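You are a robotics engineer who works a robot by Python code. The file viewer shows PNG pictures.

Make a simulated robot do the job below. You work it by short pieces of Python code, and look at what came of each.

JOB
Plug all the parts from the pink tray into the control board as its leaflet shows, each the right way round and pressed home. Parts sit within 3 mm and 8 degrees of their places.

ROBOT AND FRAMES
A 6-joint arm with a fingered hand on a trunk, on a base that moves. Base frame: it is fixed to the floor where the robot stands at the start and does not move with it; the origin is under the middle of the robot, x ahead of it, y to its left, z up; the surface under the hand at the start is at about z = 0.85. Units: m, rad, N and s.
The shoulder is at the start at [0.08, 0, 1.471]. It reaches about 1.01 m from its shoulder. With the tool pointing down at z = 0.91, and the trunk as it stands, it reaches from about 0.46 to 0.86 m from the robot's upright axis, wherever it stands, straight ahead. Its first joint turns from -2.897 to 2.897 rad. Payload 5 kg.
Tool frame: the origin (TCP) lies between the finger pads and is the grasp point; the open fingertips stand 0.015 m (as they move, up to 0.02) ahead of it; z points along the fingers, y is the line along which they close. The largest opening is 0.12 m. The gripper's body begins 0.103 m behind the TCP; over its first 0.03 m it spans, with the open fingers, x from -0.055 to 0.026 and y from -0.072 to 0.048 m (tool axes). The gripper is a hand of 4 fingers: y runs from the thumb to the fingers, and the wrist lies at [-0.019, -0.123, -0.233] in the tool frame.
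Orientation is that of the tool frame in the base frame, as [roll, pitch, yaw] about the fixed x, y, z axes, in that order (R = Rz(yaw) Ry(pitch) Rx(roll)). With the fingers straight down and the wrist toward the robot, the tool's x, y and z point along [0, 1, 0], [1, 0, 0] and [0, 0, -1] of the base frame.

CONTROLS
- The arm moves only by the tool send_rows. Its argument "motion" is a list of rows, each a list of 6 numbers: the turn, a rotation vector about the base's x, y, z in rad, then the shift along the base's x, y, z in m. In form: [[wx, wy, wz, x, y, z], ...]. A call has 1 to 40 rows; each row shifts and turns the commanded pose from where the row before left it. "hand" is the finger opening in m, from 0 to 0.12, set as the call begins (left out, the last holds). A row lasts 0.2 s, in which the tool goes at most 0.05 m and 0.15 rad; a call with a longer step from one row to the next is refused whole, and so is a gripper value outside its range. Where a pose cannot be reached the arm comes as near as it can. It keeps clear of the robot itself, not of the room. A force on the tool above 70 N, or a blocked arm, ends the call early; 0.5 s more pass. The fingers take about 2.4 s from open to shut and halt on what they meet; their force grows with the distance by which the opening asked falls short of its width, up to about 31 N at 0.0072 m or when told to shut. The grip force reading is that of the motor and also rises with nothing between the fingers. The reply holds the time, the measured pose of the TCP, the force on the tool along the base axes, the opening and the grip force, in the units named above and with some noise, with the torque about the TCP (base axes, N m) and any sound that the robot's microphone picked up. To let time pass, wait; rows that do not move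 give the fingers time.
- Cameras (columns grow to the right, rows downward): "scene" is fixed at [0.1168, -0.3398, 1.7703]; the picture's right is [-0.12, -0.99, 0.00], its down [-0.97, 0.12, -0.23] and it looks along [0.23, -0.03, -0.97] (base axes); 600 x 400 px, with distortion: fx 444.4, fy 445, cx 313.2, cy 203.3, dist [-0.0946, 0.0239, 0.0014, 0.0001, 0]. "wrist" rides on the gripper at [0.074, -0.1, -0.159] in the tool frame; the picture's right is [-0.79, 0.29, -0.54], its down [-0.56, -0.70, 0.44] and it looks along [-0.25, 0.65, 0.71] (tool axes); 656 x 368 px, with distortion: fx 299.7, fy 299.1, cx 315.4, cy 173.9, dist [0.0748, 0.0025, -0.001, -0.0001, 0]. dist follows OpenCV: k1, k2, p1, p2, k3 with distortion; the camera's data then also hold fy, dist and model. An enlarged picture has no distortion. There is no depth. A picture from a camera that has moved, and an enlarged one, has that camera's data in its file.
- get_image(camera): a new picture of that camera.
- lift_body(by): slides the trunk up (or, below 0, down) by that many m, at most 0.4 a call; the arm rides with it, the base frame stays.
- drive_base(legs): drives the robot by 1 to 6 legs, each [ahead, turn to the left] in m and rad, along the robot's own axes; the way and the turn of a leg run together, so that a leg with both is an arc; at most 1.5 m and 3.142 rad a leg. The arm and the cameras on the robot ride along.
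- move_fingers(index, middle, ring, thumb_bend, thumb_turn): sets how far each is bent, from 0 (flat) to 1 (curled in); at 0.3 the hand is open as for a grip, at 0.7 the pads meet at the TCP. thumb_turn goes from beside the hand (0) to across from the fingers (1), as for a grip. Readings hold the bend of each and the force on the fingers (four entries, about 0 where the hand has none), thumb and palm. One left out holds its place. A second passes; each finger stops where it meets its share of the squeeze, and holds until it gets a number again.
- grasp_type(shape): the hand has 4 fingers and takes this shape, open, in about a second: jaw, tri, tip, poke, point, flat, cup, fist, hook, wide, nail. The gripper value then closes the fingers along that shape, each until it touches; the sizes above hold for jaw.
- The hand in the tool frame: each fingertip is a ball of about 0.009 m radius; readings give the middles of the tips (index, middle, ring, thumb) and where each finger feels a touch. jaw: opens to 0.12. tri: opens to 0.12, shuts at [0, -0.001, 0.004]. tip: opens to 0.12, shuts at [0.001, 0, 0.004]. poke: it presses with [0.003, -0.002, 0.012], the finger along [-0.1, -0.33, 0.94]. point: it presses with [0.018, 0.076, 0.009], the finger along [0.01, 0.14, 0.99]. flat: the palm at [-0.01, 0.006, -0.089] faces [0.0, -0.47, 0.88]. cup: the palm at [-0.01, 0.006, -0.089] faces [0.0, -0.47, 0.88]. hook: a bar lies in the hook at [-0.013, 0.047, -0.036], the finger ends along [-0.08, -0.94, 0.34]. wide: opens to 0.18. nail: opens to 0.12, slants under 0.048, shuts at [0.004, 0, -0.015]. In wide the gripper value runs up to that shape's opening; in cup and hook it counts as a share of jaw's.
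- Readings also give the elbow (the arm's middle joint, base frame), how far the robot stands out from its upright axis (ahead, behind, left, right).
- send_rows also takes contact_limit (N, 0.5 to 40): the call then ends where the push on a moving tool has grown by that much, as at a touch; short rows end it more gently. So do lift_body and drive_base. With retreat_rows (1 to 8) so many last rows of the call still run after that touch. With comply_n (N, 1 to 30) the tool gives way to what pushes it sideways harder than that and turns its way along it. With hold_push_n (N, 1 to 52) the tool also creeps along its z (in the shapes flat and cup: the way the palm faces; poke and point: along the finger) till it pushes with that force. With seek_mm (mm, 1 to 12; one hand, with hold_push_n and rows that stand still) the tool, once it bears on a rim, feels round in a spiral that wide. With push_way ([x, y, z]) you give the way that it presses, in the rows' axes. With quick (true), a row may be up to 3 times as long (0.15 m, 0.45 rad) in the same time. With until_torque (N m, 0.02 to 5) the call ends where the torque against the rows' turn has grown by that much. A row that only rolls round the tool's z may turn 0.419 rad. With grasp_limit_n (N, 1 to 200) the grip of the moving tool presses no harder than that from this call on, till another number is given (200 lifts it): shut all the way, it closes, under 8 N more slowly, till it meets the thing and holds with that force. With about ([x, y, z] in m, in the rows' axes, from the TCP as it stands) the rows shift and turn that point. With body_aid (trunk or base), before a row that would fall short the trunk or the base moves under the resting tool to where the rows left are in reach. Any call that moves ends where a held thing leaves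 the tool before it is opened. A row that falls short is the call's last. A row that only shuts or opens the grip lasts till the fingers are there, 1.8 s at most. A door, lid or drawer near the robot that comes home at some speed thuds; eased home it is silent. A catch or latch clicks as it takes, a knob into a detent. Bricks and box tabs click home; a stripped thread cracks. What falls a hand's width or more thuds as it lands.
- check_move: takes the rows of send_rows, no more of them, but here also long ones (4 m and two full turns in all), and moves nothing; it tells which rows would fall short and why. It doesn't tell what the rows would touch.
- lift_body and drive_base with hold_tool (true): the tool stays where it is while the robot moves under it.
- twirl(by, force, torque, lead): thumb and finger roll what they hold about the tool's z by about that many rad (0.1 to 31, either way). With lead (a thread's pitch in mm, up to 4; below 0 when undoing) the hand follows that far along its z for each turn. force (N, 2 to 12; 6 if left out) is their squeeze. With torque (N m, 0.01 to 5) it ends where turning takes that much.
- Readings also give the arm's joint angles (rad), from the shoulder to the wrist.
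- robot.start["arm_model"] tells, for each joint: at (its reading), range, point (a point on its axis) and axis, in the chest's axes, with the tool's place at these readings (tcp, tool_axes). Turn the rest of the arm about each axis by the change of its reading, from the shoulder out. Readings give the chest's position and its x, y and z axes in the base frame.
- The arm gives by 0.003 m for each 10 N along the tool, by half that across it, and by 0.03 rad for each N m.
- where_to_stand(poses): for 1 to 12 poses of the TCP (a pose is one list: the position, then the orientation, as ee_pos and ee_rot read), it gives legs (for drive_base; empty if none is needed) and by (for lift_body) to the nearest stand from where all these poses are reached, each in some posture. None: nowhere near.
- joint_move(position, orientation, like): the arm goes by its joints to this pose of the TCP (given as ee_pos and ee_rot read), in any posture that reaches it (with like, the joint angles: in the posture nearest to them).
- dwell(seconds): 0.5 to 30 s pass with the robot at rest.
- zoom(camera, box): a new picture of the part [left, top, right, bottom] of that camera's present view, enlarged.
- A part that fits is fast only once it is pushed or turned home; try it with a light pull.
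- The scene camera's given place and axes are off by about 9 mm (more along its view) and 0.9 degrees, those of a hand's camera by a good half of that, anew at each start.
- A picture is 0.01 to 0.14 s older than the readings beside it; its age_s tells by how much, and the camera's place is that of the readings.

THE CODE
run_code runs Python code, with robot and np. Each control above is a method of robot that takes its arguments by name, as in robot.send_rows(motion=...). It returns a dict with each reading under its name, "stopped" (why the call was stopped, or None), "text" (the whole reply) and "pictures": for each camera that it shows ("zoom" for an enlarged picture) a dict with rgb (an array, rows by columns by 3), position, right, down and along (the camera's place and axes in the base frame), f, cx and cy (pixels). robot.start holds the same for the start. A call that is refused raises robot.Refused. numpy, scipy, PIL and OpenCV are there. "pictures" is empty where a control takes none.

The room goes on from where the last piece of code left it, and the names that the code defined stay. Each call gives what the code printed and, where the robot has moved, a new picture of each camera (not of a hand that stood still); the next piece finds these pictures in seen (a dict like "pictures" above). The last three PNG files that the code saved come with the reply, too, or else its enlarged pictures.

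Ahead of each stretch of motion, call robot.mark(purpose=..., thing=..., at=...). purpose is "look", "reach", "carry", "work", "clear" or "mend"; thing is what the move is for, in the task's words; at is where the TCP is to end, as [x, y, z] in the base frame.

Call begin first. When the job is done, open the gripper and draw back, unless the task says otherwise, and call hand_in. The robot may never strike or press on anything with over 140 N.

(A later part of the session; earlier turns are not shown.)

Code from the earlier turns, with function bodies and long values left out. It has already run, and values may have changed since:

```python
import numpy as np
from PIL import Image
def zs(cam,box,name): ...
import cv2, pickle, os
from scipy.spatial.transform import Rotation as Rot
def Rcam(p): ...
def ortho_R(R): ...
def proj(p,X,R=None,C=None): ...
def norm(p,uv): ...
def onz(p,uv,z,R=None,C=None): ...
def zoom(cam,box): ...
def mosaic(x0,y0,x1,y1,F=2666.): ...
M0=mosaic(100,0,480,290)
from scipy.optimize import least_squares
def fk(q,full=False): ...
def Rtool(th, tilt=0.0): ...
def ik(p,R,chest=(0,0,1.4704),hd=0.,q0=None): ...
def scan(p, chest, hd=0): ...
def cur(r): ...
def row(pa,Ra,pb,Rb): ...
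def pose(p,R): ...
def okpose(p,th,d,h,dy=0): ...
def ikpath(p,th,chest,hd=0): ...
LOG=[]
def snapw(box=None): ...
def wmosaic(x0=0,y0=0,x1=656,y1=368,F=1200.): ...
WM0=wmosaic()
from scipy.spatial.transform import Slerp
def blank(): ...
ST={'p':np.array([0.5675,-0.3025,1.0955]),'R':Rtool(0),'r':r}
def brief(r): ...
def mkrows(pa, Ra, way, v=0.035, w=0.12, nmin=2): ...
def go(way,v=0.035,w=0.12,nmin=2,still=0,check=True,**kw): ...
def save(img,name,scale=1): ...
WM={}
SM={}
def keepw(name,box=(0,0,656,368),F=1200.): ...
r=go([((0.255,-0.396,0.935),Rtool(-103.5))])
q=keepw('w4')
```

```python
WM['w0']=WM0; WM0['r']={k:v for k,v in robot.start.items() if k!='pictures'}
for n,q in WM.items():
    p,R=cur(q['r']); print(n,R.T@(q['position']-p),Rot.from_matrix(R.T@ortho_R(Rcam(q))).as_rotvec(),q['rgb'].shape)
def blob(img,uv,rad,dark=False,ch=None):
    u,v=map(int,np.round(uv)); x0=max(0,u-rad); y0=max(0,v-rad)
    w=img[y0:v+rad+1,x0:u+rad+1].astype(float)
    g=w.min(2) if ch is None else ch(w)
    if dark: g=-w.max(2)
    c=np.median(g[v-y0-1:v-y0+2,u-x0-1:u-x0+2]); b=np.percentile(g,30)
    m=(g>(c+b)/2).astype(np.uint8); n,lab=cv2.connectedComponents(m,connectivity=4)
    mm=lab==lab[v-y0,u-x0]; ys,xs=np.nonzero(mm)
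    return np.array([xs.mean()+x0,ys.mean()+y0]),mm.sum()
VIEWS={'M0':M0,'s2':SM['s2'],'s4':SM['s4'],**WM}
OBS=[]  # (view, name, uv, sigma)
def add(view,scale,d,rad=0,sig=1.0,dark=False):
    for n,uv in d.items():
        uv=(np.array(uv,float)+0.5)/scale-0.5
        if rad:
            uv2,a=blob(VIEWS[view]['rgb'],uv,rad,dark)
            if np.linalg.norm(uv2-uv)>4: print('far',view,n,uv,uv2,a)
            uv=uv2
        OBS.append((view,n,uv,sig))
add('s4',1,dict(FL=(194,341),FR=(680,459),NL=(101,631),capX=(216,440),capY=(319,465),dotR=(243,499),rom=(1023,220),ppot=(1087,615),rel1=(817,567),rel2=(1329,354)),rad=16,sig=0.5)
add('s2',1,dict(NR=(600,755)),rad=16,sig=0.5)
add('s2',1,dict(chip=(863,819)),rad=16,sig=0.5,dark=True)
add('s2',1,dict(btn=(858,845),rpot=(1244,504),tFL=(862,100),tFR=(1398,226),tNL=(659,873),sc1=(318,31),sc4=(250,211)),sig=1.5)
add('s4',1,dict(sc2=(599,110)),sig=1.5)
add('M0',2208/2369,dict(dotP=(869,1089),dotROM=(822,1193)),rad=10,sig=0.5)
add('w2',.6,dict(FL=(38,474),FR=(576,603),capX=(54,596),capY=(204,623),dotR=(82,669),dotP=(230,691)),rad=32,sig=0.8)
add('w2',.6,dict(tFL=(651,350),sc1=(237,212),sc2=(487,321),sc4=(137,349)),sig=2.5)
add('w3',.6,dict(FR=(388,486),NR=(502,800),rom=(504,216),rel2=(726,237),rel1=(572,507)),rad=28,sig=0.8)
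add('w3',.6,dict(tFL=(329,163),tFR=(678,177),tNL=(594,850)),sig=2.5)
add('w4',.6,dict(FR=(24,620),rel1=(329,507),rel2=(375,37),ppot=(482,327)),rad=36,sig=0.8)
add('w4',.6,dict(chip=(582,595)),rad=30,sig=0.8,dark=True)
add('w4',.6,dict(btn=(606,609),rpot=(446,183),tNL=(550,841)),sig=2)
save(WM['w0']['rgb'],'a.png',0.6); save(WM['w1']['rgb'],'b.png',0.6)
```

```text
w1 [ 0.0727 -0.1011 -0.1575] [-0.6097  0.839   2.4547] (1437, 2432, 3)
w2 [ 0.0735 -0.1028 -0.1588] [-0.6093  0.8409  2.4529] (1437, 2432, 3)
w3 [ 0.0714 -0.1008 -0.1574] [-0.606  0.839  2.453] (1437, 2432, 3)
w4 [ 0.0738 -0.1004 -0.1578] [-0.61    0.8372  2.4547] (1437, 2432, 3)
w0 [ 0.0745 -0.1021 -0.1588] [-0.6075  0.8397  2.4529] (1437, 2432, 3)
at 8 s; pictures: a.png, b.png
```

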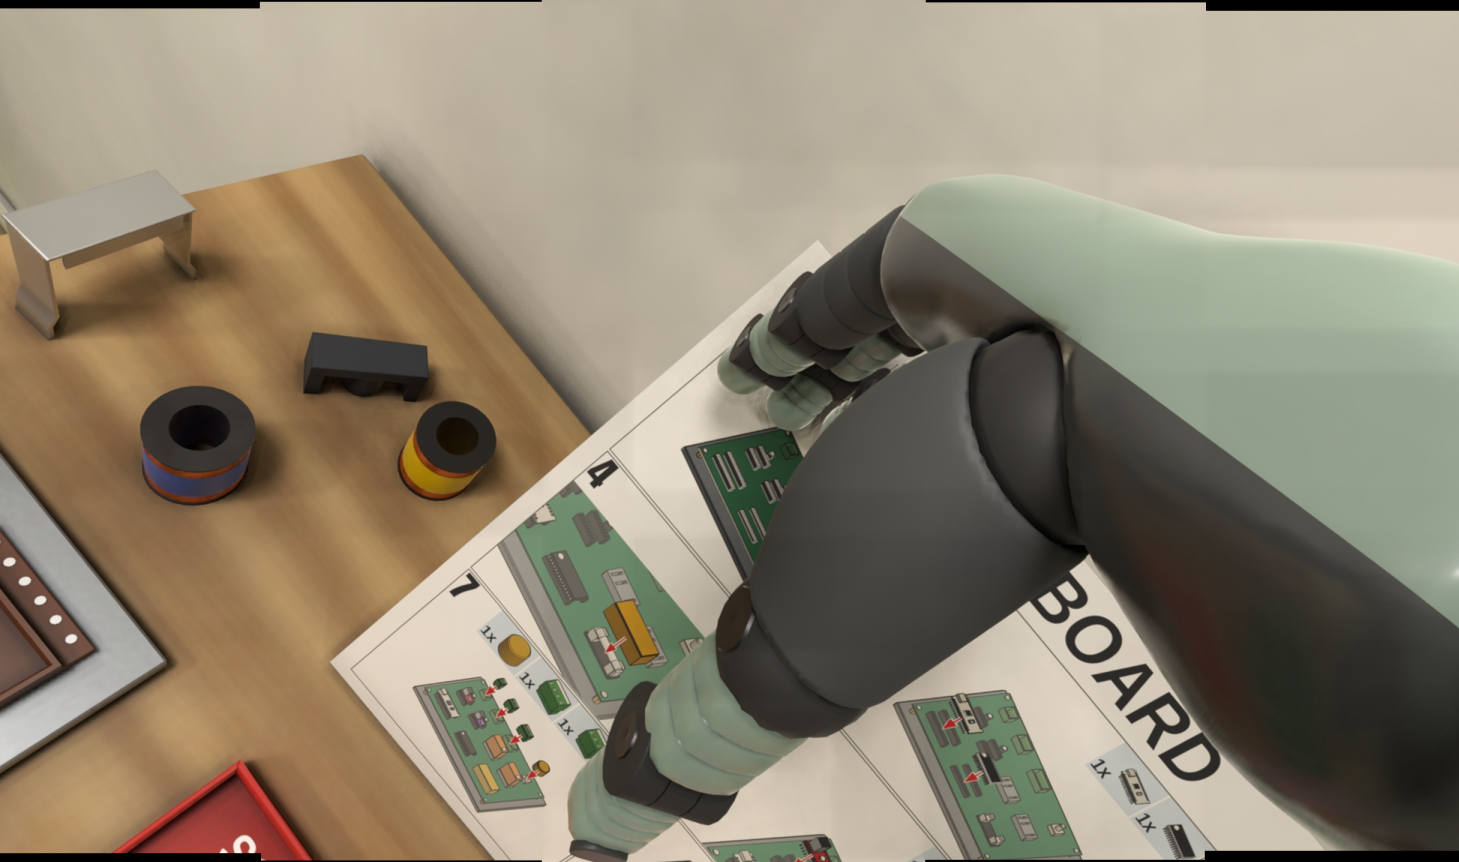

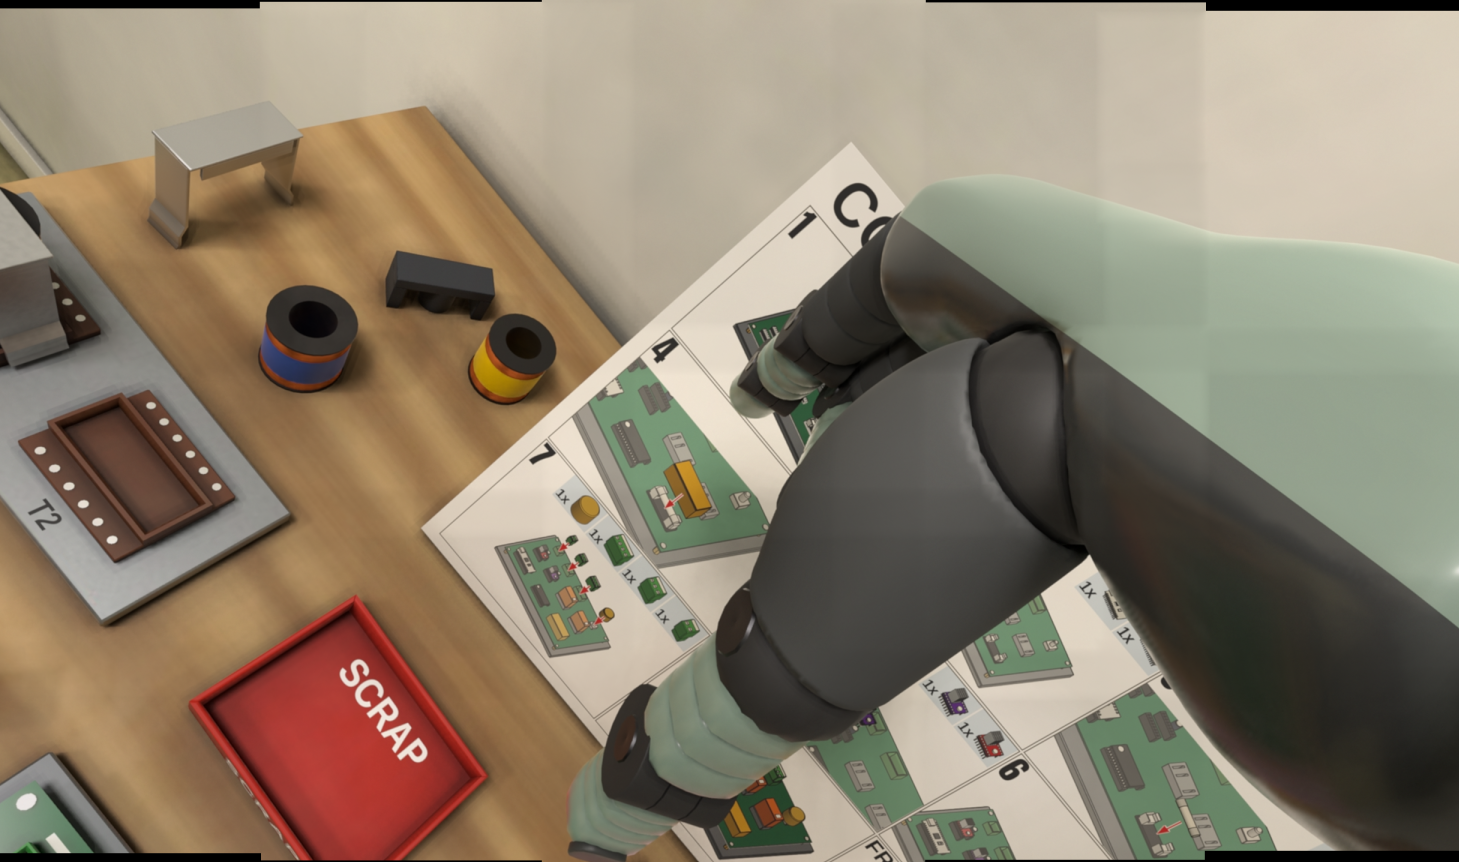

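```python
add('w1',.6,dict(FL=(26,801),T2a=(112,539),T2b=(98,521),T2c=(216,486)),rad=20,sig=0.8)
add('w1',.6,dict(sc1=(357,595),sc2=(488,776),sc4=(189,703),lf=(421,528),ca=(152,132),cb=(269,101),cc=(302,135),cd=(190,169)),sig=2.5)
add('w0',.6,dict(T2c=(71,638)),rad=20,sig=0.8)
add('w0',.6,dict(sc1=(241,761),lf=(330,662),ca=(2,214),cb=(156,170),cc=(195,209),cd=(47,261)),sig=2.5)
add('w2',.6,dict(lf=(253,144)),sig=2.5)
add('M0',2208/2369,dict(lf=(856,525),ca=(263,329),cb=(299,185),cc=(362,192),cd=(327,337)),sig=2)
add('s4',1,dict(T2a=(59,129),T2b=(34,124),T2c=(91,25)),rad=8,sig=0.7)
def iss(v): return not v.startswith('w')
def campose(v,par,dv=None):
    q=VIEWS[v] if isinstance(v,str) else v
    R=ortho_R(Rcam(q)); C=q['position']
    s=iss(v) if isinstance(v,str) else ('r' not in q)
    d=par[:6] if s else par[6:12]
    C=C+R@d[3:6]; R=R@Rot.from_rotvec(d[:3]).as_matrix()
    if dv is not None: C=C+dv[3:6]; R=Rot.from_rotvec(dv[:3]).as_matrix()@R
    return R,C
def tri(obs,par,DV={}):
    A=np.zeros((3,3)); b=np.zeros(3)
    for v,uv in obs:
        R,C=campose(v,par,DV.get(v)); d=R@np.r_[norm(VIEWS[v],uv),1]; d/=np.linalg.norm(d)
        P=np.eye(3)-np.outer(d,d); A+=P; b+=P@C
    return np.linalg.solve(A,b)
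from scipy.sparse import lil_matrix
def BA(sp=0.0005,sr=0.001,verbose=True,planes={}):
    names=sorted({o[1] for o in OBS if len({('s' if iss(x[0]) else x[0]) for x in OBS if x[1]==o[1]})>=2})
    wv=sorted({o[0] for o in OBS if not iss(o[0])})
    ob=[o for o in OBS if o[1] in names]
    X0=np.array([tri([(o[0],o[2]) for o in ob if o[1]==n],np.zeros(12)) for n in names])
    byv={v:(np.array([names.index(o[1]) for o in ob if o[0]==v]),np.array([o[2] for o in ob if o[0]==v]),np.array([o[3] for o in ob if o[0]==v]),[o[1] for o in ob if o[0]==v]) for v in sorted({o[0] for o in ob})}
    pl={k:[i for i,n in enumerate(names) if f(n)] for k,f in planes.items()}
    def un(x): return x[:12],{v:x[12+6*i:18+6*i] for i,v in enumerate(wv)},x[12+6*len(wv):].reshape(-1,3)
    def f(x):
        par,DV,X=un(x); res=[]
        for v,(ii,uv,sg,_) in byv.items():
            R,C=campose(v,par,DV.get(v)); res.append(((proj(VIEWS[v],X[ii],R,C)-uv)/sg[:,None]).ravel())
        res.append(par/np.r_[[0.012]*3,[0.008]*3,[0.008]*3,[0.004]*3])
        for v in wv: res.append(DV[v]/np.r_[[sr]*3,[sp]*3])
        for k,ii in pl.items(): res.append((X[ii,2]-X[ii,2].mean())/0.0001)
        return np.concatenate(res)
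    s=least_squares(f,np.r_[np.zeros(12+6*len(wv)),X0.ravel()],loss='soft_l1',f_scale=2,x_scale=0.001)
    par,DV,X=un(s.x); cov=np.linalg.inv(s.jac.T@s.jac); sd=np.sqrt(np.diag(cov))
    if verbose:
        print('cost',s.cost,len(s.fun)-len(s.x)); print('scene',par[:6],sd[:6]); print('wrist',par[6:],sd[6:12])
        for v in wv: print(v,DV[v])
        for v,(ii,uv,sg,nn) in byv.items():
            R,C=campose(v,par,DV.get(v)); e=np.linalg.norm(proj(VIEWS[v],X[ii],R,C)-uv,axis=1)
            print(v,len(e),'rms %.2f'%np.sqrt((e**2).mean()),[(n,round(float(a),1)) for n,a,b in zip(nn,e,sg) if a>3*b][:8])
    return par,DV,dict(zip(names,X)),dict(zip(names,sd[12+6*len(wv):].reshape(-1,3)))
PLN={'screw':lambda n:n in('FL','FR','NR'),'cap':lambda n:n in('capX','capY'),'rel':lambda n:n in('rel1','rel2'),'T2':lambda n:n.startswith('T2'),'dot':lambda n:n.startswith('dot') or n.startswith('b_')}
for sp,sr in [(1e-5,2e-5),(0.0007,0.0015)]:
    PAR,DV,PTS,SD=BA(sp,sr,planes=PLN)
    for n in PTS: print(n,PTS[n],SD[n])
```

```text
far s4 T2c [91. 25.] [94.6712 23.0411] 73
cost 65.27436349297037 76
scene [-0.002  -0.0078 -0.0107  0.0095 -0.0089 -0.0085] [0.0039 0.0032 0.0015 0.0031 0.0037 0.0042]
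wrist [ 0.0112 -0.0086 -0.0105 -0.0023  0.0054 -0.0001] [0.0025 0.0025 0.0014 0.0023 0.0019 0.0028]
w0 [ 0. -0.  0.  0.  0.  0.]
w1 [-0.  0. -0. -0. -0. -0.]
w2 [ 0.  0. -0. -0.  0. -0.]
w3 [-0. -0.  0.  0. -0.  0.]
w4 [ 0.  0. -0. -0.  0. -0.]
M0 6 rms 1.05 []
s2 9 rms 0.83 []
s4 13 rms 0.58 []
w0 7 rms 1.91 []
w1 12 rms 1.66 []
w2 11 rms 1.91 [('FR', 3.2)]
w3 8 rms 3.29 [('FR', 5.9), ('rel1', 4.8)]
w4 8 rms 1.15 []
FL [ 0.4605 -0.1812  0.8678] [0.0004 0.0004 0.004 ]
FR [ 0.3966 -0.3508  0.8677] [0.0004 0.0004 0.004 ]
NR [ 0.2928 -0.3119  0.8678] [0.0004 0.0003 0.004 ]
T2a [ 0.5502 -0.1357  0.8628] [0.0005 0.0005 0.004 ]
T2b [ 0.5537 -0.1264  0.8628] [0.0005 0.0005 0.004 ]
T2c [ 0.5912 -0.1516  0.8628] [0.0005 0.0005 0.004 ]
btn [ 0.2534 -0.3982  0.8581] [0.0005 0.0006 0.0041]
ca [ 0.7073 -0.0241  0.9106] [0.0016 0.0017 0.0047]
capX [ 0.421  -0.1875  0.8726] [0.0007 0.0004 0.0042]
capY [ 0.4075 -0.2234  0.8726] [0.0006 0.0003 0.0042]
cb [ 0.7685 -0.0402  0.9116] [0.0027 0.002  0.0053]
cc [ 0.7618 -0.0652  0.9125] [0.003  0.002  0.0056]
cd [ 0.6996 -0.0499  0.9126] [0.0018 0.0017 0.0049]
chip [ 0.2626 -0.4011  0.8565] [0.0004 0.0004 0.004 ]
dotP [ 0.3864 -0.2307  0.866 ] [0.0005 0.0003 0.0041]
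dotR [ 0.3999 -0.1948  0.866 ] [0.0005 0.0003 0.0041]
lf [ 0.6308 -0.2413  0.8498] [0.001  0.0006 0.0042]
ppot [ 0.3266 -0.4891  0.8573] [0.0005 0.0007 0.004 ]
rel1 [ 0.3489 -0.3943  0.8774] [0.0004 0.0004 0.004 ]
rel2 [ 0.4068 -0.5844  0.8774] [0.0007 0.0009 0.004 ]
rom [ 0.4777 -0.4864  0.8545] [0.0007 0.0007 0.004 ]
rpot [ 0.361  -0.5507  0.8565] [0.0007 0.0011 0.0041]
sc1 [ 0.5793 -0.234   0.8622] [0.0007 0.0005 0.0041]
sc2 [ 0.5369 -0.335   0.8605] [0.0009 0.0007 0.0043]
sc4 [ 0.5095 -0.2037  0.864 ] [0.0008 0.0005 0.0043]
tFL [ 0.5346 -0.4336  0.8489] [0.0011 0.0009 0.0042]
tFR [ 0.4616 -0.625   0.8497] [0.0011 0.0013 0.0043]
tNL [ 0.2524 -0.3279  0.8486] [0.0005 0.0004 0.0041]
cost 8.759684537237906 76
scene [ 0.006  -0.0032 -0.004   0.0049  0.0002 -0.0078] [0.004  0.0038 0.0047 0.0034 0.0038 0.0051]
wrist [ 0.0062 -0.0055 -0.0034 -0.0008  0.0055 -0.001 ] [0.0035 0.0037 0.0037 0.0024 0.0019 0.0029]
w0 [-0.0004 -0.0003 -0.0001  0.0002 -0.0001 -0.0001]
w1 [-0.0004  0.0005  0.0002 -0.0002 -0.0003 -0.0002]
w2 [ 0.0007  0.0003  0.0003 -0.0002  0.0003 -0.0004]
w3 [-0.0001 -0.001   0.0001  0.0009  0.0001  0.0003]
w4 [-0.0004  0.0004 -0.0003 -0.0006  0.0001  0.0003]
M0 6 rms 0.74 []
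s2 9 rms 0.55 []
s4 13 rms 0.18 []
w0 7 rms 1.09 []
w1 12 rms 0.76 []
w2 11 rms 0.65 []
w3 8 rms 0.63 []
w4 8 rms 0.25 []
FL [ 0.4602 -0.182   0.8681] [0.0009 0.0008 0.0044]
FR [ 0.3952 -0.3511  0.8681] [0.0011 0.0011 0.0044]
NR [ 0.2921 -0.3114  0.8681] [0.001  0.001  0.0044]
T2a [ 0.5506 -0.1371  0.8624] [0.0012 0.0011 0.0045]
T2b [ 0.5543 -0.1277  0.8624] [0.0013 0.0011 0.0045]
T2c [ 0.5919 -0.153   0.8624] [0.0014 0.0012 0.0045]
btn [ 0.2514 -0.3969  0.86  ] [0.0014 0.0015 0.0045]
ca [ 0.7098 -0.0257  0.9096] [0.0026 0.0025 0.0053]
capX [ 0.4202 -0.1881  0.874 ] [0.001  0.0007 0.0047]
capY [ 0.4065 -0.2239  0.874 ] [0.0009 0.0007 0.0047]
cb [ 0.7717 -0.0421  0.9102] [0.0036 0.0028 0.0058]
cc [ 0.765  -0.067   0.9106] [0.0038 0.0028 0.0061]
cd [ 0.7021 -0.0514  0.9113] [0.0026 0.0024 0.0053]
chip [ 0.2606 -0.3999  0.8584] [0.0013 0.0015 0.0044]
dotP [ 0.3853 -0.2309  0.8673] [0.0008 0.0007 0.0046]
dotR [ 0.3991 -0.1952  0.8673] [0.0009 0.0007 0.0046]
lf [ 0.6308 -0.2435  0.8495] [0.0018 0.0015 0.0048]
ppot [ 0.3237 -0.4881  0.8595] [0.0016 0.0019 0.0044]
rel1 [ 0.3469 -0.3938  0.8793] [0.0012 0.0013 0.0044]
rel2 [ 0.4033 -0.5842  0.8793] [0.002  0.0024 0.0044]
rom [ 0.4753 -0.4868  0.8568] [0.0018 0.0019 0.0045]
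rpot [ 0.3576 -0.5499  0.8588] [0.0019 0.0023 0.0045]
sc1 [ 0.5792 -0.2357  0.862 ] [0.0014 0.0013 0.0046]
sc2 [ 0.5351 -0.3363  0.862 ] [0.0016 0.0014 0.0047]
sc4 [ 0.509  -0.205   0.8644] [0.0012 0.001  0.0047]
tFL [ 0.5324 -0.4346  0.851 ] [0.0019 0.0018 0.0047]
tFR [ 0.4582 -0.6253  0.8518] [0.0024 0.0028 0.0047]
tNL [ 0.2513 -0.3268  0.8502] [0.0012 0.0012 0.0045]
at 8 s; pictures: none, as the robot has not moved
```

```python
MOUNT_P=np.array([0.0738,-0.1003,-0.1586]); MOUNT_R=Rot.from_rotvec([-0.6085,0.839,2.4537]).as_matrix()
def fkw(r):
    a,b=fk(np.array(r['joint angles'])); A=ortho_R(np.array(r['chest axes']).T)
    return A@a+r['chest position'],A@b
def toolfromcam(q):
    R=ortho_R(Rcam(q))@MOUNT_R.T; return q['position']-R@MOUNT_P,R
for n,cmd,th in [('w0',None,0),('w1',None,0),('w2',(0.385,-0.335,0.99),-38),('w3',(0.315,-0.368,0.965),-72),('w4',(0.255,-0.396,0.935),-103.5)]:
    q=WM[n]; e=cur(q['r']); f=fkw(q['r']); c=toolfromcam(q); cmd=np.array(cmd if cmd else e[0]); Rr=Rtool(th)
    print(n); 
    for lab,(a,b) in (('ee',e),('fk',f),('cam',c)): print('  ',lab,((a-cmd)*1e3).round(2),(Rot.from_matrix(b@Rr.T).as_rotvec()*1e3).round(1))
print(ST['r']['pictures']['wrist']['position'],seen['wrist']['position'],WM['w4']['position'],robot.get_image(camera='wrist')['pictures']['wrist']['position'])
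def tip_px(q,t,par):
    d=par[6:12]; Cc=MOUNT_P+MOUNT_R@d[3:6]; Rc=MOUNT_R@Rot.from_rotvec(d[:3]).as_matrix()
    return proj(q,np.array(t),Rc,Cc),np.linalg.norm(t-Cc)
ims=[]
for n in ('w4','w1','w0'):
    q=WM[n]; t=np.array(q['r']['fingertips'][0]); uv,dd=tip_px(q,t,PAR); print(n,t,uv,dd,tip_px(q,t,PAR*0)[0])
    x0,y0=(uv-80).astype(int); im=cv2.resize(q['rgb'][y0:y0+160,x0:x0+160],None,fx=3,fy=3,interpolation=cv2.INTER_CUBIC)
    c=(uv-[x0,y0]+.5)*3-.5; cv2.circle(im,tuple(c.astype(int)),int(0.009/dd*1200*3),(255,0,0),1); cv2.circle(im,tuple(c.astype(int)),2,(255,0,0),1); ims.append(im); print(x0,y0)
save(np.hstack(ims),'a.png')
```

```text
w0
   ee [0. 0. 0.] [ 0.  -0.4  0.2]
   fk [-0.83  1.31  0.25] [-0.4 -0.1 -0.3]
   cam [-1.69  0.89  0.24] [ 0.4 -0.8  1.2]
w1
   ee [0. 0. 0.] [ 0.  -0.4  0.2]
   fk [ 0.88 -0.19 -0.76] [-0.4 -0.4 -0.3]
   cam [-0.89 -1.27 -1.01] [-0.3 -0.6 -1.2]
w2
   ee [ 0.2 -2.6  0.9] [ 4.7 -0.4 -1.6]
   fk [-0.55 -0.9   0.08] [ 4.2 -1.  -0.9]
   cam [-1.72 -1.49  1.32] [ 3.6 -1.5 -1.4]
w3
   ee [ 0.2 -0.1  0.9] [ 2.8 -0.1  0.8]
   fk [ 0.   -0.04  0.42] [ 2.5 -1.8  2. ]
   cam [-1.92 -0.31 -0.47] [ 3.6 -1.1  2.4]
w4
   ee [ 0.1 -0.9 -0.4] [ 2.5 -0.6  2.6]
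   fk [-1.44 -0.78  0.4 ] [ 1.8  1.  -0. ]
   cam [-0.08 -0.54 -1.19] [3.7 0.1 1.3]
Traceback (most recent call last):
  File "code17", line 12, in <module>
    print(ST['r']['pictures']['wrist']['position'],seen['wrist']['position'],WM['w4']['position'],robot.get_image(camera='wrist')['pictures']['wrist']['position'])
          ~~~~~~~~~~~~~~~~~~~^^^^^^^^^
KeyError: 'wrist'
at 8 s; pictures: none, as the robot has not moved
```

```python
def tip_px(q,t,par):
    d=par[6:12]; Cc=MOUNT_P+MOUNT_R@d[3:6]; Rc=MOUNT_R@Rot.from_rotvec(d[:3]).as_matrix()
    return proj(q,np.array(t),Rc,Cc),np.linalg.norm(t-Cc)
ims=[]
for n in ('w4','w1','w0'):
    q=WM[n]; t=np.array(q['r']['fingertips'][0]); uv,dd=tip_px(q,t,PAR); print(n,t,uv,dd,tip_px(q,t,PAR*0)[0])
    x0,y0=(uv-80).astype(int); im=cv2.resize(q['rgb'][y0:y0+160,x0:x0+160],None,fx=3,fy=3,interpolation=cv2.INTER_CUBIC)
    c=(uv-[x0,y0]+.5)*3-.5; cv2.circle(im,tuple(map(int,c)),int(0.009/dd*1200*3),(255,0,0),1); cv2.circle(im,tuple(map(int,c)),2,(255,0,0),1); ims.append(im); print(x0,y0)
save(np.hstack(ims),'a.png')
ims=[]
for n in ('w4','w1','w0'):
    q=WM[n]; t=np.array(q['r']['fingertips'][3]); uv,dd=tip_px(q,t,PAR); print(n,t,uv,dd,tip_px(q,t,PAR*0)[0])
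    x0,y0=(uv-100).astype(int); im=np.zeros((200,200,3),np.uint8); cr=q['rgb'][y0:y0+200,x0:x0+200]; im[:cr.shape[0],:cr.shape[1]]=cr
    im=cv2.resize(im,None,fx=2.4,fy=2.4,interpolation=cv2.INTER_CUBIC)
    c=(uv-[x0,y0]+.5)*2.4-.5; cv2.circle(im,tuple(map(int,c)),int(0.009/dd*1200*2.4),(255,0,0),1); cv2.circle(im,tuple(map(int,c)),2,(255,0,0),1); ims.append(im); print(x0,y0)
save(np.hstack(ims),'b.png')
print(seen['wrist']['position'],WM['w4']['position'])
```

```text
w4 [0.0007 0.0269 0.0045] [1218.3512  788.8832] 0.21983025164730557 [1207.8613  812.048 ]
1138 708
w1 [0.001  0.063  0.0053] [1263.1737  654.9514] 0.24365875524017616 [1252.8363  674.4446]
1183 574
w0 [0.007  0.0686 0.0039] [1251.2813  616.2402] 0.24499167796623889 [1240.8019  635.484 ]
1171 536
w4 [-0.0002 -0.0268  0.0027] [1134.1919 1054.1739] 0.19129050864415478 [1123.4226 1084.6031]
1034 954
w1 [ 0.     -0.0705  0.0017] [1028.6179 1359.9338] 0.17697032499495063 [1017.507  1398.7618]
928 1259
w0 [-0.0002 -0.0691  0.0024] [1031.4961 1349.2163] 0.17795412423891513 [1020.4215 1387.5723]
931 1249
[ 0.35   -0.3167  1.0927] [ 0.35   -0.3167  1.0927]
at 8 s; pictures: a.png, b.png
```

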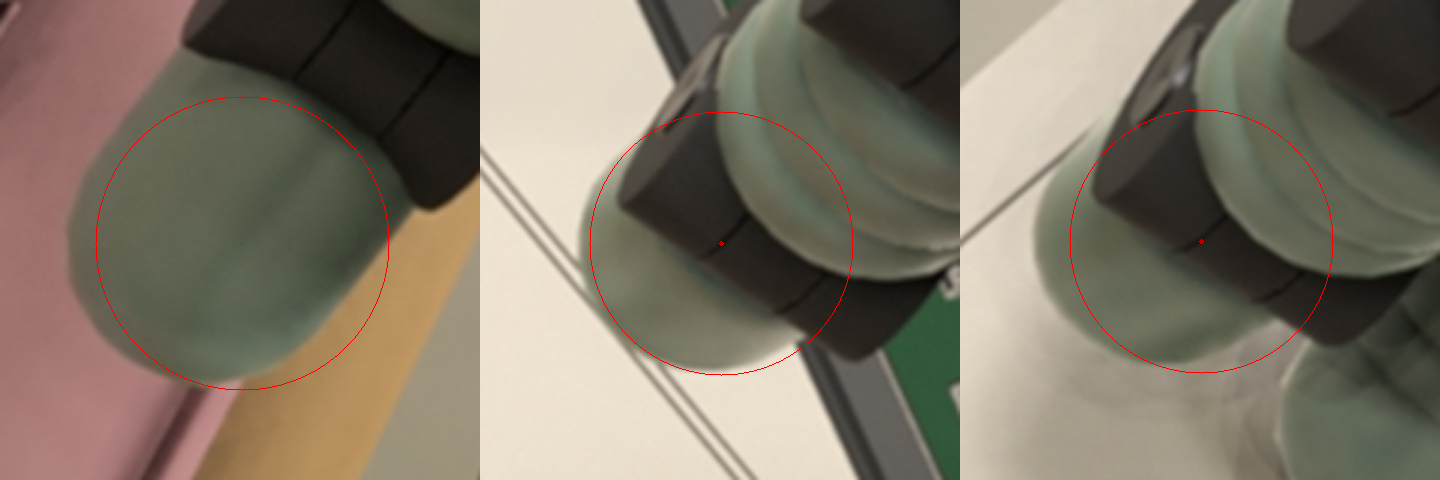

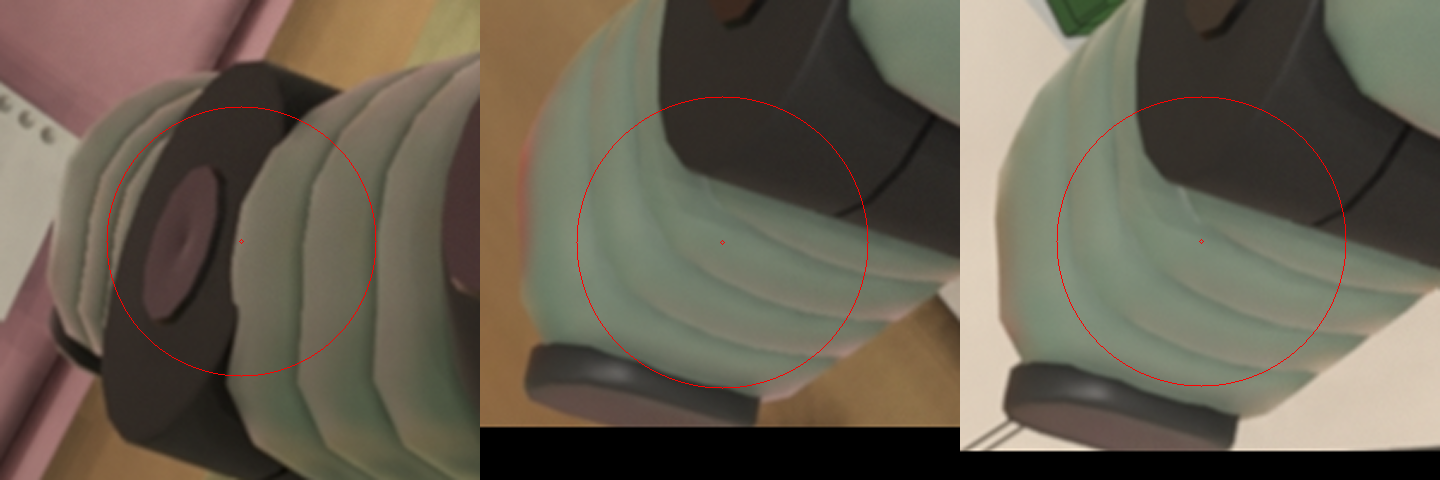

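```python
def axes(th):
    t=np.radians(th); return np.array([np.sin(t),-np.cos(t),0]),np.array([np.cos(t),np.sin(t),0])
def pose_of(v): return campose(v,PAR,DV.get(v) if isinstance(v,str) else None)
def ortho(v,c,th,w,h,res,RC=None):
    q=VIEWS[v] if isinstance(v,str) else v; R,C=pose_of(v) if RC is None else RC; U,V=axes(th)
    W=int(round(w/res)); H=int(round(h/res))
    a=(np.arange(W)-(W-1)/2)*res; b=-(np.arange(H)-(H-1)/2)*res
    X=np.array(c)+a[None,:,None]*U+b[:,None,None]*V
    uv=proj(q,X,R,C).astype(np.float32); uv[((X-C)@R[:,2])<=0.01]=-10
    return cv2.remap(q['rgb'],uv[...,0],uv[...,1],cv2.INTER_CUBIC),X
THB=-21.04; ZB=0.8673
BC=(PTS['FL']+PTS['NR'])/2; BC[2]=ZB
def bmatch(v,ref,Xref,feats,RC=None,rad=22,sr=20,thr=0.86,res=0.0002):
    im,_=ortho(v,BC,THB,0.2,0.13,res,RC); g=cv2.GaussianBlur(im.astype(np.float32).min(2),(0,0),1.2); out={}
    q=VIEWS[v] if isinstance(v,str) else v; R,C=pose_of(v) if RC is None else RC; U,V=axes(THB)
    for n,(x,y,k) in feats.items():
        T=ref[k][y-rad:y+rad+1,x-rad:x+rad+1]; x0=max(0,x-rad-sr); y0=max(0,y-rad-sr)
        S=g[y0:y+rad+sr+1,x0:x+rad+sr+1]
        if S.std()<3: continue
        m=cv2.matchTemplate(S,T,cv2.TM_CCOEFF_NORMED); j,i=np.unravel_index(m.argmax(),m.shape)
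        if m[j,i]<thr or not(0<i<m.shape[1]-1 and 0<j<m.shape[0]-1): continue
        dx=(m[j,i-1]-m[j,i+1])/(2*(m[j,i-1]-2*m[j,i]+m[j,i+1])); dy=(m[j-1,i]-m[j+1,i])/(2*(m[j-1,i]-2*m[j,i]+m[j+1,i]))
        X=Xref[y,x]+(x0+i+rad+dx-x)*res*U-(y0+j+rad+dy-y)*res*V
        out[n]=proj(q,X,R,C)
    return out
o={v:ortho(v,BC,THB,0.2,0.13,0.0002) for v in ('M0','s4','s2','w2')}
save(np.vstack([o['M0'][0],o['s4'][0]]),'a.png'); save(o['w2'][0],'b.png')
```

```text
at 8 s; pictures: a.png, b.png
```

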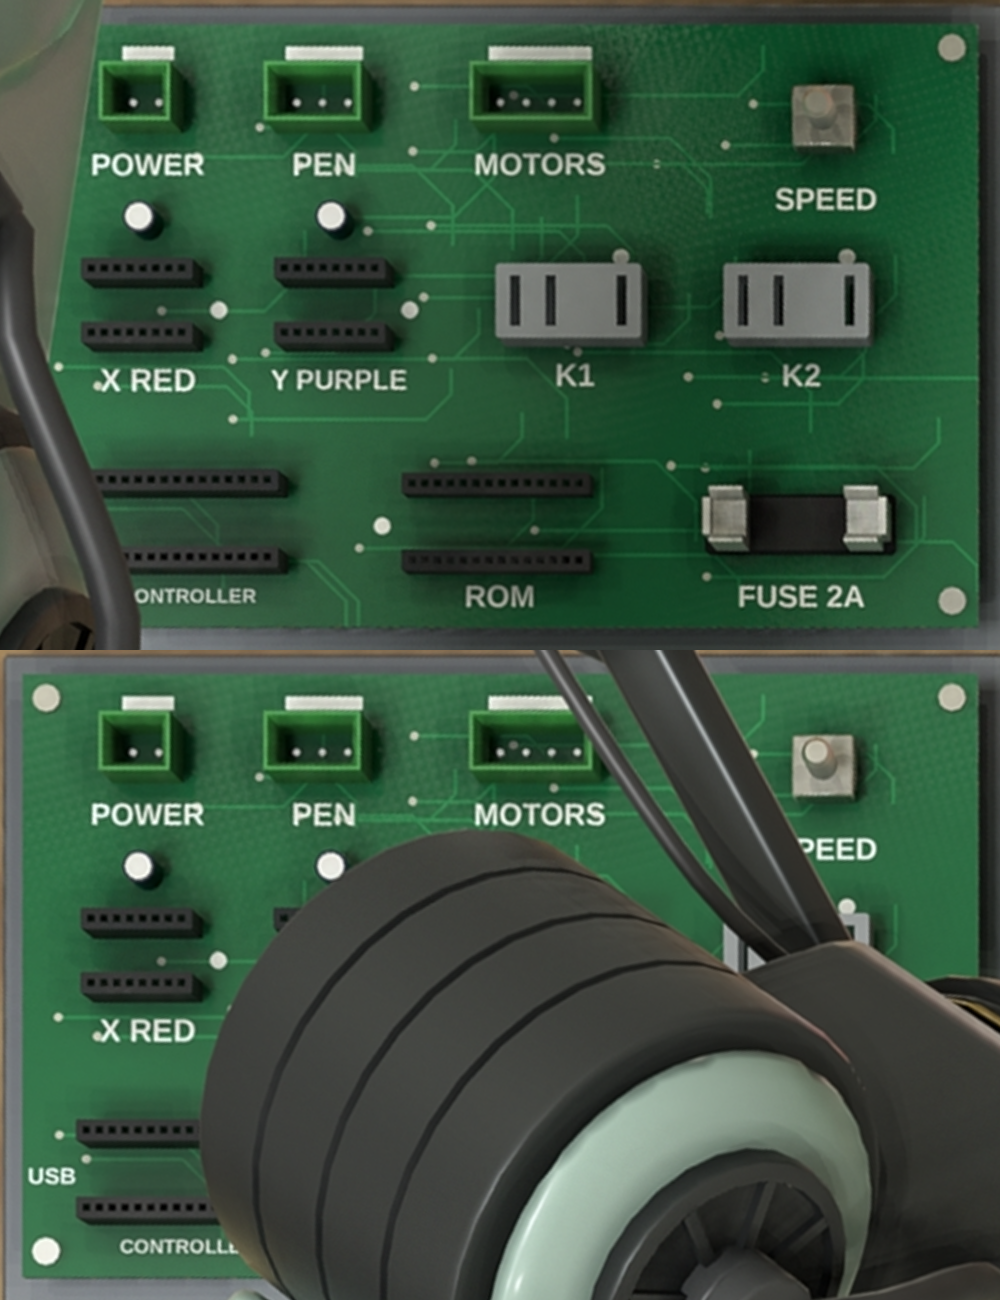

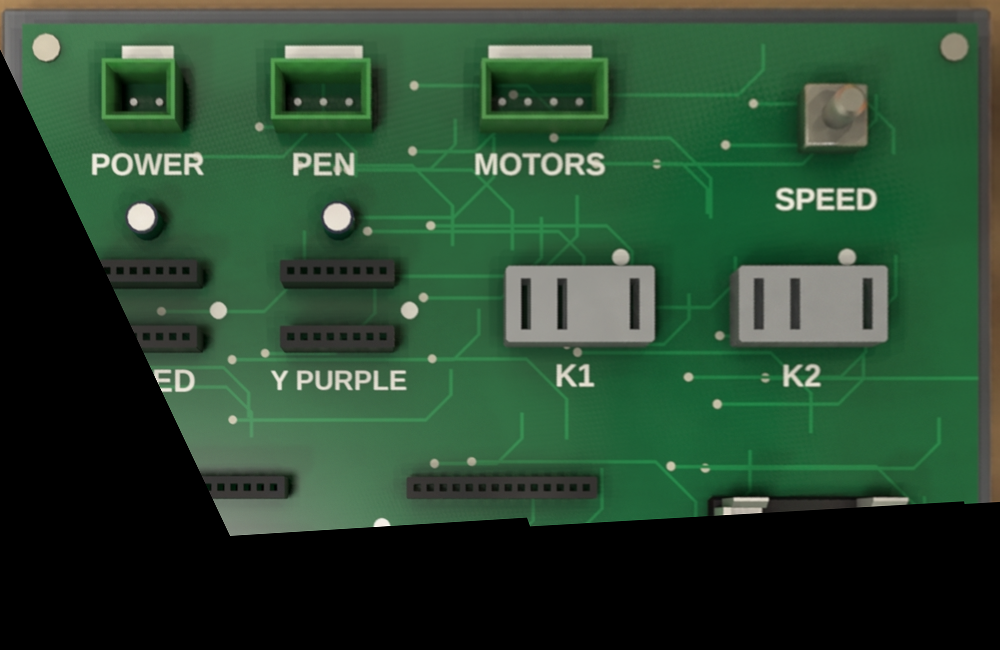

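```python
REF={k:cv2.GaussianBlur(o[k][0].astype(np.float32).min(2),(0,0),1.2) for k in ('M0','s4')}
FT={f'b_{x}_{y}':(x,y,'M0') for x,y in [(112,165),(180,165),(324,165),(497,165),(545,165),(585,165),(797,200),(855,200),(122,381),(175,381),(295,381),(345,381),(388,381),(575,377),(801,377),(482,598),(518,598),(760,598),(800,598),(845,598),(180,597),(235,597)]}
FT['b_usb']=(52,526,'s4'); FT['b_ctl']=(145,597,'s4')
FV={f'b_{x}_{y}':(x,y,'M0') for x,y in [(414,86),(412,151),(753,103),(725,145),(431,225),(232,359),(233,419),(432,358),(688,377),(717,404),(671,466),(359,548),(382,526)]}
FV['b_v1']=(58,367,'s4'); FV['b_v2']=(59,485,'s4')
XR=o['M0'][1].copy()
for n,(x,y,k_) in {**FT,**FV}.items(): OBS.append((k_,n,proj(VIEWS[k_],XR[y,x],*pose_of(k_)),0.4))
def bfeat(v,RC=None,sr=14):
    m=bmatch(v,REF,XR,FT,RC,rad=18,sr=sr); m.update(bmatch(v,REF,XR,FV,RC,rad=9,sr=min(sr,9),thr=0.88)); return m
for v in ('w2','w3','w4'):
    m=bfeat(v); print(v,len(m))
    for n,uv in m.items(): OBS.append((v,n,uv,0.8))
TIPOBS=[('w4',np.array([0.0007,0.0269,0.0045]),np.array([1207.5,788.5]),3.),('w0',np.array([0.007,0.0686,0.0039]),np.array([1238.,615.]),4.)]
def BA(sp=0.0007,sr=0.0013,verbose=True,planes={},init=None):
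    names=sorted({o[1] for o in OBS if len({('s' if iss(x[0]) else x[0]) for x in OBS if x[1]==o[1]})>=2})
    wv=sorted({o[0] for o in OBS if not iss(o[0])})
    ob=[o for o in OBS if o[1] in names]
    X0=np.array([tri([(o[0],o[2]) for o in ob if o[1]==n],PAR,DV) for n in names])
    byv={v:(np.array([names.index(o[1]) for o in ob if o[0]==v]),np.array([o[2] for o in ob if o[0]==v]),np.array([o[3] for o in ob if o[0]==v]),[o[1] for o in ob if o[0]==v]) for v in sorted({o[0] for o in ob})}
    pl={k:[i for i,n in enumerate(names) if f(n)] for k,f in planes.items()}
    def un(x): return x[:12],{v:x[12+6*i:18+6*i] for i,v in enumerate(wv)},x[12+6*len(wv):].reshape(-1,3)
    def f(x):
        par,DV,X=un(x); res=[]
        for v,(ii,uv,sg,_) in byv.items():
            R,C=campose(v,par,DV.get(v)); res.append(((proj(VIEWS[v],X[ii],R,C)-uv)/sg[:,None]).ravel())
        res.append(par/np.r_[[0.012]*3,[0.008]*3,[0.008]*3,[0.004]*3])
        for v in wv:
            # noise of the tool pose: rotation about the TCP
            q=VIEWS[v]; arm=q['position']-toolfromcam(q)[0]; d=DV[v]
            res.append(np.r_[d[:3]/sr,(d[3:]-np.cross(d[:3],arm))/sp])
        for k,ii in pl.items(): res.append((X[ii,2]-X[ii,2].mean())/0.00005)
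        for v,t,uv,sg in TIPOBS: res.append((tip_px(VIEWS[v],t,par)[0]-uv)/sg)
        for n,z,sg in ZOBS: res.append([(X[names.index(n),2]-z)/sg])
        return np.concatenate(res)
    s=least_squares(f,np.r_[PAR,np.concatenate([DV.get(v,np.zeros(6)) for v in wv]),X0.ravel()],loss='soft_l1',f_scale=2,x_scale=0.001,max_nfev=30)
    par,DV2,X=un(s.x); cov=np.linalg.inv(s.jac.T@s.jac); sd=np.sqrt(np.diag(cov))
    if verbose:
        print('cost',s.cost,len(s.fun)-len(s.x)); print('scene',par[:6],sd[:6]); print('wrist',par[6:],sd[6:12])
        for v,(ii,uv,sg,nn) in byv.items():
            R,C=campose(v,par,DV2.get(v)); e=np.linalg.norm(proj(VIEWS[v],X[ii],R,C)-uv,axis=1)
            print(v,len(e),'rms %.2f'%np.sqrt((e**2).mean()),(DV2.get(v,np.zeros(6))*1e3).round(1),[(n,round(float(a),1)) for n,a,b in zip(nn,e,sg) if a>3*b][:8])
    return par,DV2,dict(zip(names,X)),dict(zip(names,sd[12+6*len(wv):].reshape(-1,3)))
ZOBS=[]
PAR,DV,PTS,SD=BA(planes=PLN)
for n in PTS:
    if not n.startswith('b_'): print(n,PTS[n],SD[n])
print([ (tip_px(VIEWS[v],t,PAR)[0]-uv) for v,t,uv,sg in TIPOBS])
```

```text
w2 24
w3 15
w4 1
cost 13.396517850800032 160
scene [ 0.0076 -0.001  -0.0012  0.003   0.0021 -0.0102] [0.0032 0.003  0.0026 0.0028 0.0029 0.0034]
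wrist [ 0.0045 -0.005  -0.001   0.0011  0.0051 -0.0025] [0.0024 0.0031 0.002  0.0008 0.0006 0.0011]
M0 31 rms 0.39 [0. 0. 0. 0. 0. 0.] []
s2 9 rms 0.59 [0. 0. 0. 0. 0. 0.] []
s4 13 rms 0.13 [0. 0. 0. 0. 0. 0.] []
w0 7 rms 1.13 [-0.4 -0.2 -0.   0.2 -0.2 -0.1] []
w1 12 rms 0.76 [-0.2  0.3  0.4 -0.4 -0.2 -0.2] []
w2 35 rms 0.40 [ 0.1 -0.1  0.3 -0.1  0.7 -0.9] []
w3 23 rms 0.46 [ 0.2 -0.5 -0.2  1.3  0.1  0.7] []
w4 9 rms 0.24 [-0.3 -0.1 -0.1 -0.8 -0.3  0.4] []
FL [ 0.4598 -0.1824  0.8702] [0.0008 0.0006 0.002 ]
FR [ 0.3945 -0.3512  0.8702] [0.0006 0.001  0.002 ]
NR [ 0.2913 -0.3112  0.8702] [0.0007 0.0009 0.002 ]
T2a [ 0.5505 -0.1378  0.8646] [0.0011 0.0008 0.0023]
T2b [ 0.5541 -0.1284  0.8646] [0.0011 0.0008 0.0023]
T2c [ 0.5917 -0.1538  0.8646] [0.0012 0.0008 0.0023]
btn [ 0.2504 -0.3966  0.8622] [0.001  0.0013 0.0022]
ca [ 0.7101 -0.0268  0.9118] [0.0024 0.002  0.0034]
capX [ 0.4197 -0.1885  0.8765] [0.0008 0.0006 0.0023]
capY [ 0.4059 -0.2241  0.8765] [0.0007 0.0006 0.0023]
cb [ 0.7718 -0.0434  0.9124] [0.0034 0.0023 0.0042]
cc [ 0.7652 -0.0682  0.9128] [0.0036 0.0023 0.0046]
cd [ 0.7023 -0.0524  0.9134] [0.0024 0.0019 0.0036]
chip [ 0.2595 -0.3996  0.8606] [0.0009 0.0012 0.002 ]
dotP [ 0.3849 -0.2311  0.8694] [0.0006 0.0006 0.0021]
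dotR [ 0.3987 -0.1954  0.8694] [0.0006 0.0006 0.0021]
lf [ 0.6305 -0.2444  0.8515] [0.0015 0.001  0.0027]
ppot [ 0.3225 -0.4881  0.8617] [0.0008 0.0016 0.002 ]
rel1 [ 0.3459 -0.3938  0.8815] [0.0006 0.0012 0.0019]
rel2 [ 0.4018 -0.5845  0.8815] [0.001  0.0021 0.0019]
rom [ 0.4742 -0.4874  0.859 ] [0.001  0.0017 0.0022]
rpot [ 0.3562 -0.5501  0.861 ] [0.001  0.002  0.0023]
sc1 [ 0.5788 -0.2365  0.8639] [0.0012 0.0009 0.0025]
sc2 [ 0.5344 -0.337   0.8639] [0.0012 0.0011 0.0026]
sc4 [ 0.5087 -0.2055  0.8664] [0.0011 0.0008 0.0027]
tFL [ 0.5316 -0.4354  0.8529] [0.0013 0.0016 0.0026]
tFR [ 0.4568 -0.626   0.8538] [0.0014 0.0025 0.0026]
tNL [ 0.2504 -0.3264  0.8524] [0.0009 0.001  0.0023]
[array([-0.1482,  0.0317]), array([2.7736, 1.7281])]
at 8 s; pictures: none, as the robot has not moved
```

```python
def upd_board():
    global BC,THB,ZB,XR
    # rigid update of the reference raster
    names=[n for n in {**FT,**FV} if n in PTS]; allf={**FT,**FV}
    a=np.array([[(allf[n][0]-499.5)*0.0002,-(allf[n][1]-324.5)*0.0002] for n in names]); b=np.array([PTS[n] for n in names])
    A=np.zeros((2*len(a),4)); A[0::2]=np.c_[a[:,0],-a[:,1],np.ones(len(a)),np.zeros(len(a))]; A[1::2]=np.c_[a[:,1],a[:,0],np.zeros(len(a)),np.ones(len(a))]
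    s=np.linalg.lstsq(A,b[:,:2].ravel(),rcond=None)[0]
    ZB=b[:,2].mean(); BC=np.r_[s[2:],ZB]; THB=np.degrees(np.arctan2(s[1],s[0]))+90; sc=np.hypot(*s[:2])
    XR=ortho('M0',BC,THB,0.2,0.13,0.0002)[1]; XR=BC+(XR-BC)*sc
    print('board',BC,THB,sc)
upd_board()
def grid(im,w,h,res,step=0.005,lab=None):
    im=np.ascontiguousarray(im).copy(); H,W=im.shape[:2]; ov=im.copy()
    for a in np.arange(-int(w/2/step),int(w/2/step)+1):
        x=int(round((W-1)/2+a*step/res)); cv2.line(ov,(x,0),(x,H),(0,255,255) if a else (255,255,0),1); cv2.putText(im,'%g'%(a*step*1e3),(x+2,11),0,0.35,(255,255,0),1)
    for a in np.arange(-int(h/2/step),int(h/2/step)+1):
        y=int(round((H-1)/2-a*step/res)); cv2.line(ov,(0,y),(W,y),(0,255,255) if a else (255,255,0),1); cv2.putText(im,'%g'%(a*step*1e3),(1,y-2),0,0.35,(255,255,0),1)
    im=cv2.addWeighted(im,0.7,ov,0.3,0)
    if lab: cv2.putText(im,lab,(25,H-8),0,0.5,(255,255,255),1)
    return im
def og(views,c,th,w=0.06,h=0.04,res=0.0001,gam=1,RC=None):
    out=[]
    for v in views:
        im=ortho(v,c,th,w,h,res,RC)[0]
        if gam!=1: im=(255*(im/255.)**gam).astype(np.uint8)
        out.append(grid(im,w,h,res,lab=v if isinstance(v,str) else ''))
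    return np.hstack(out)
save(og(['s2','w4'],[0.2583,-0.3994,0.860],-103.5+0),'a.png')
def crop(v,X,rad=0.03,out=600,RC=None):
    # virtual pinhole view aimed at X, with world up as picture up
    q=VIEWS[v] if isinstance(v,str) else v; R,C=pose_of(v) if RC is None else RC
    a=np.array(X)-C; d=np.linalg.norm(a); a/=d; rr=np.cross(a,[0,0,1]); rr/=np.linalg.norm(rr); dn=np.cross(a,rr); f=out/2/rad*d
    g=(np.arange(out)-(out-1)/2)/f; P=C+a+g[None,:,None]*rr+g[:,None,None]*dn
    uv=proj(q,P,R,C).astype(np.float32)
    return dict(rgb=cv2.remap(q['rgb'],uv[...,0],uv[...,1],cv2.INTER_CUBIC),position=C,right=rr,down=dn,along=a,f=f,cx=(out-1)/2,cy=(out-1)/2)
def wire(cv,c,th,size,z0,z1,col=(0,255,255)):
    U,V=axes(th); P=np.array([np.r_[c[:2],0]+sx*size[0]/2*U+sy*size[1]/2*V+[0,0,z] for z in (z0,z1) for sx,sy in ((-1,-1),(1,-1),(1,1),(-1,1))])
    uv=(proj(cv,P)*16).round().astype(int)
    for i in range(4):
        for a,b in ((i,(i+1)%4),(4+i,4+(i+1)%4),(i,i+4)): cv2.line(cv['rgb'],tuple(map(int,uv[a])),tuple(map(int,uv[b])),col,1,cv2.LINE_AA,4)
def wcap(name,X,F=1800.,half=(110,75)):
    base=robot.get_image(camera='wrist')['pictures']['wrist']; base['r']=1
    uv=proj(base,np.array(X),*campose(base,PAR)); box=(int(max(0,uv[0]-half[0])),int(max(0,uv[1]-half[1])),int(min(656,uv[0]+half[0])),int(min(368,uv[1]+half[1])))
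    q=keepw(name,box,F); VIEWS[name]=q; return q
q=wcap('w4h',[0.31,-0.45,0.86],half=(140,130)); DV['w4h']=DV['w4']
save(np.hstack([crop('w4h',[0.2583,-0.3994,0.858])['rgb'],crop('w4h',[0.3225,-0.4881,0.86],0.02)['rgb']]),'b.png')
```

```text
board [ 0.3756 -0.2468  0.8694] -21.207700121663862 1.0002696886532283
at 8 s; pictures: a.png, b.png
```

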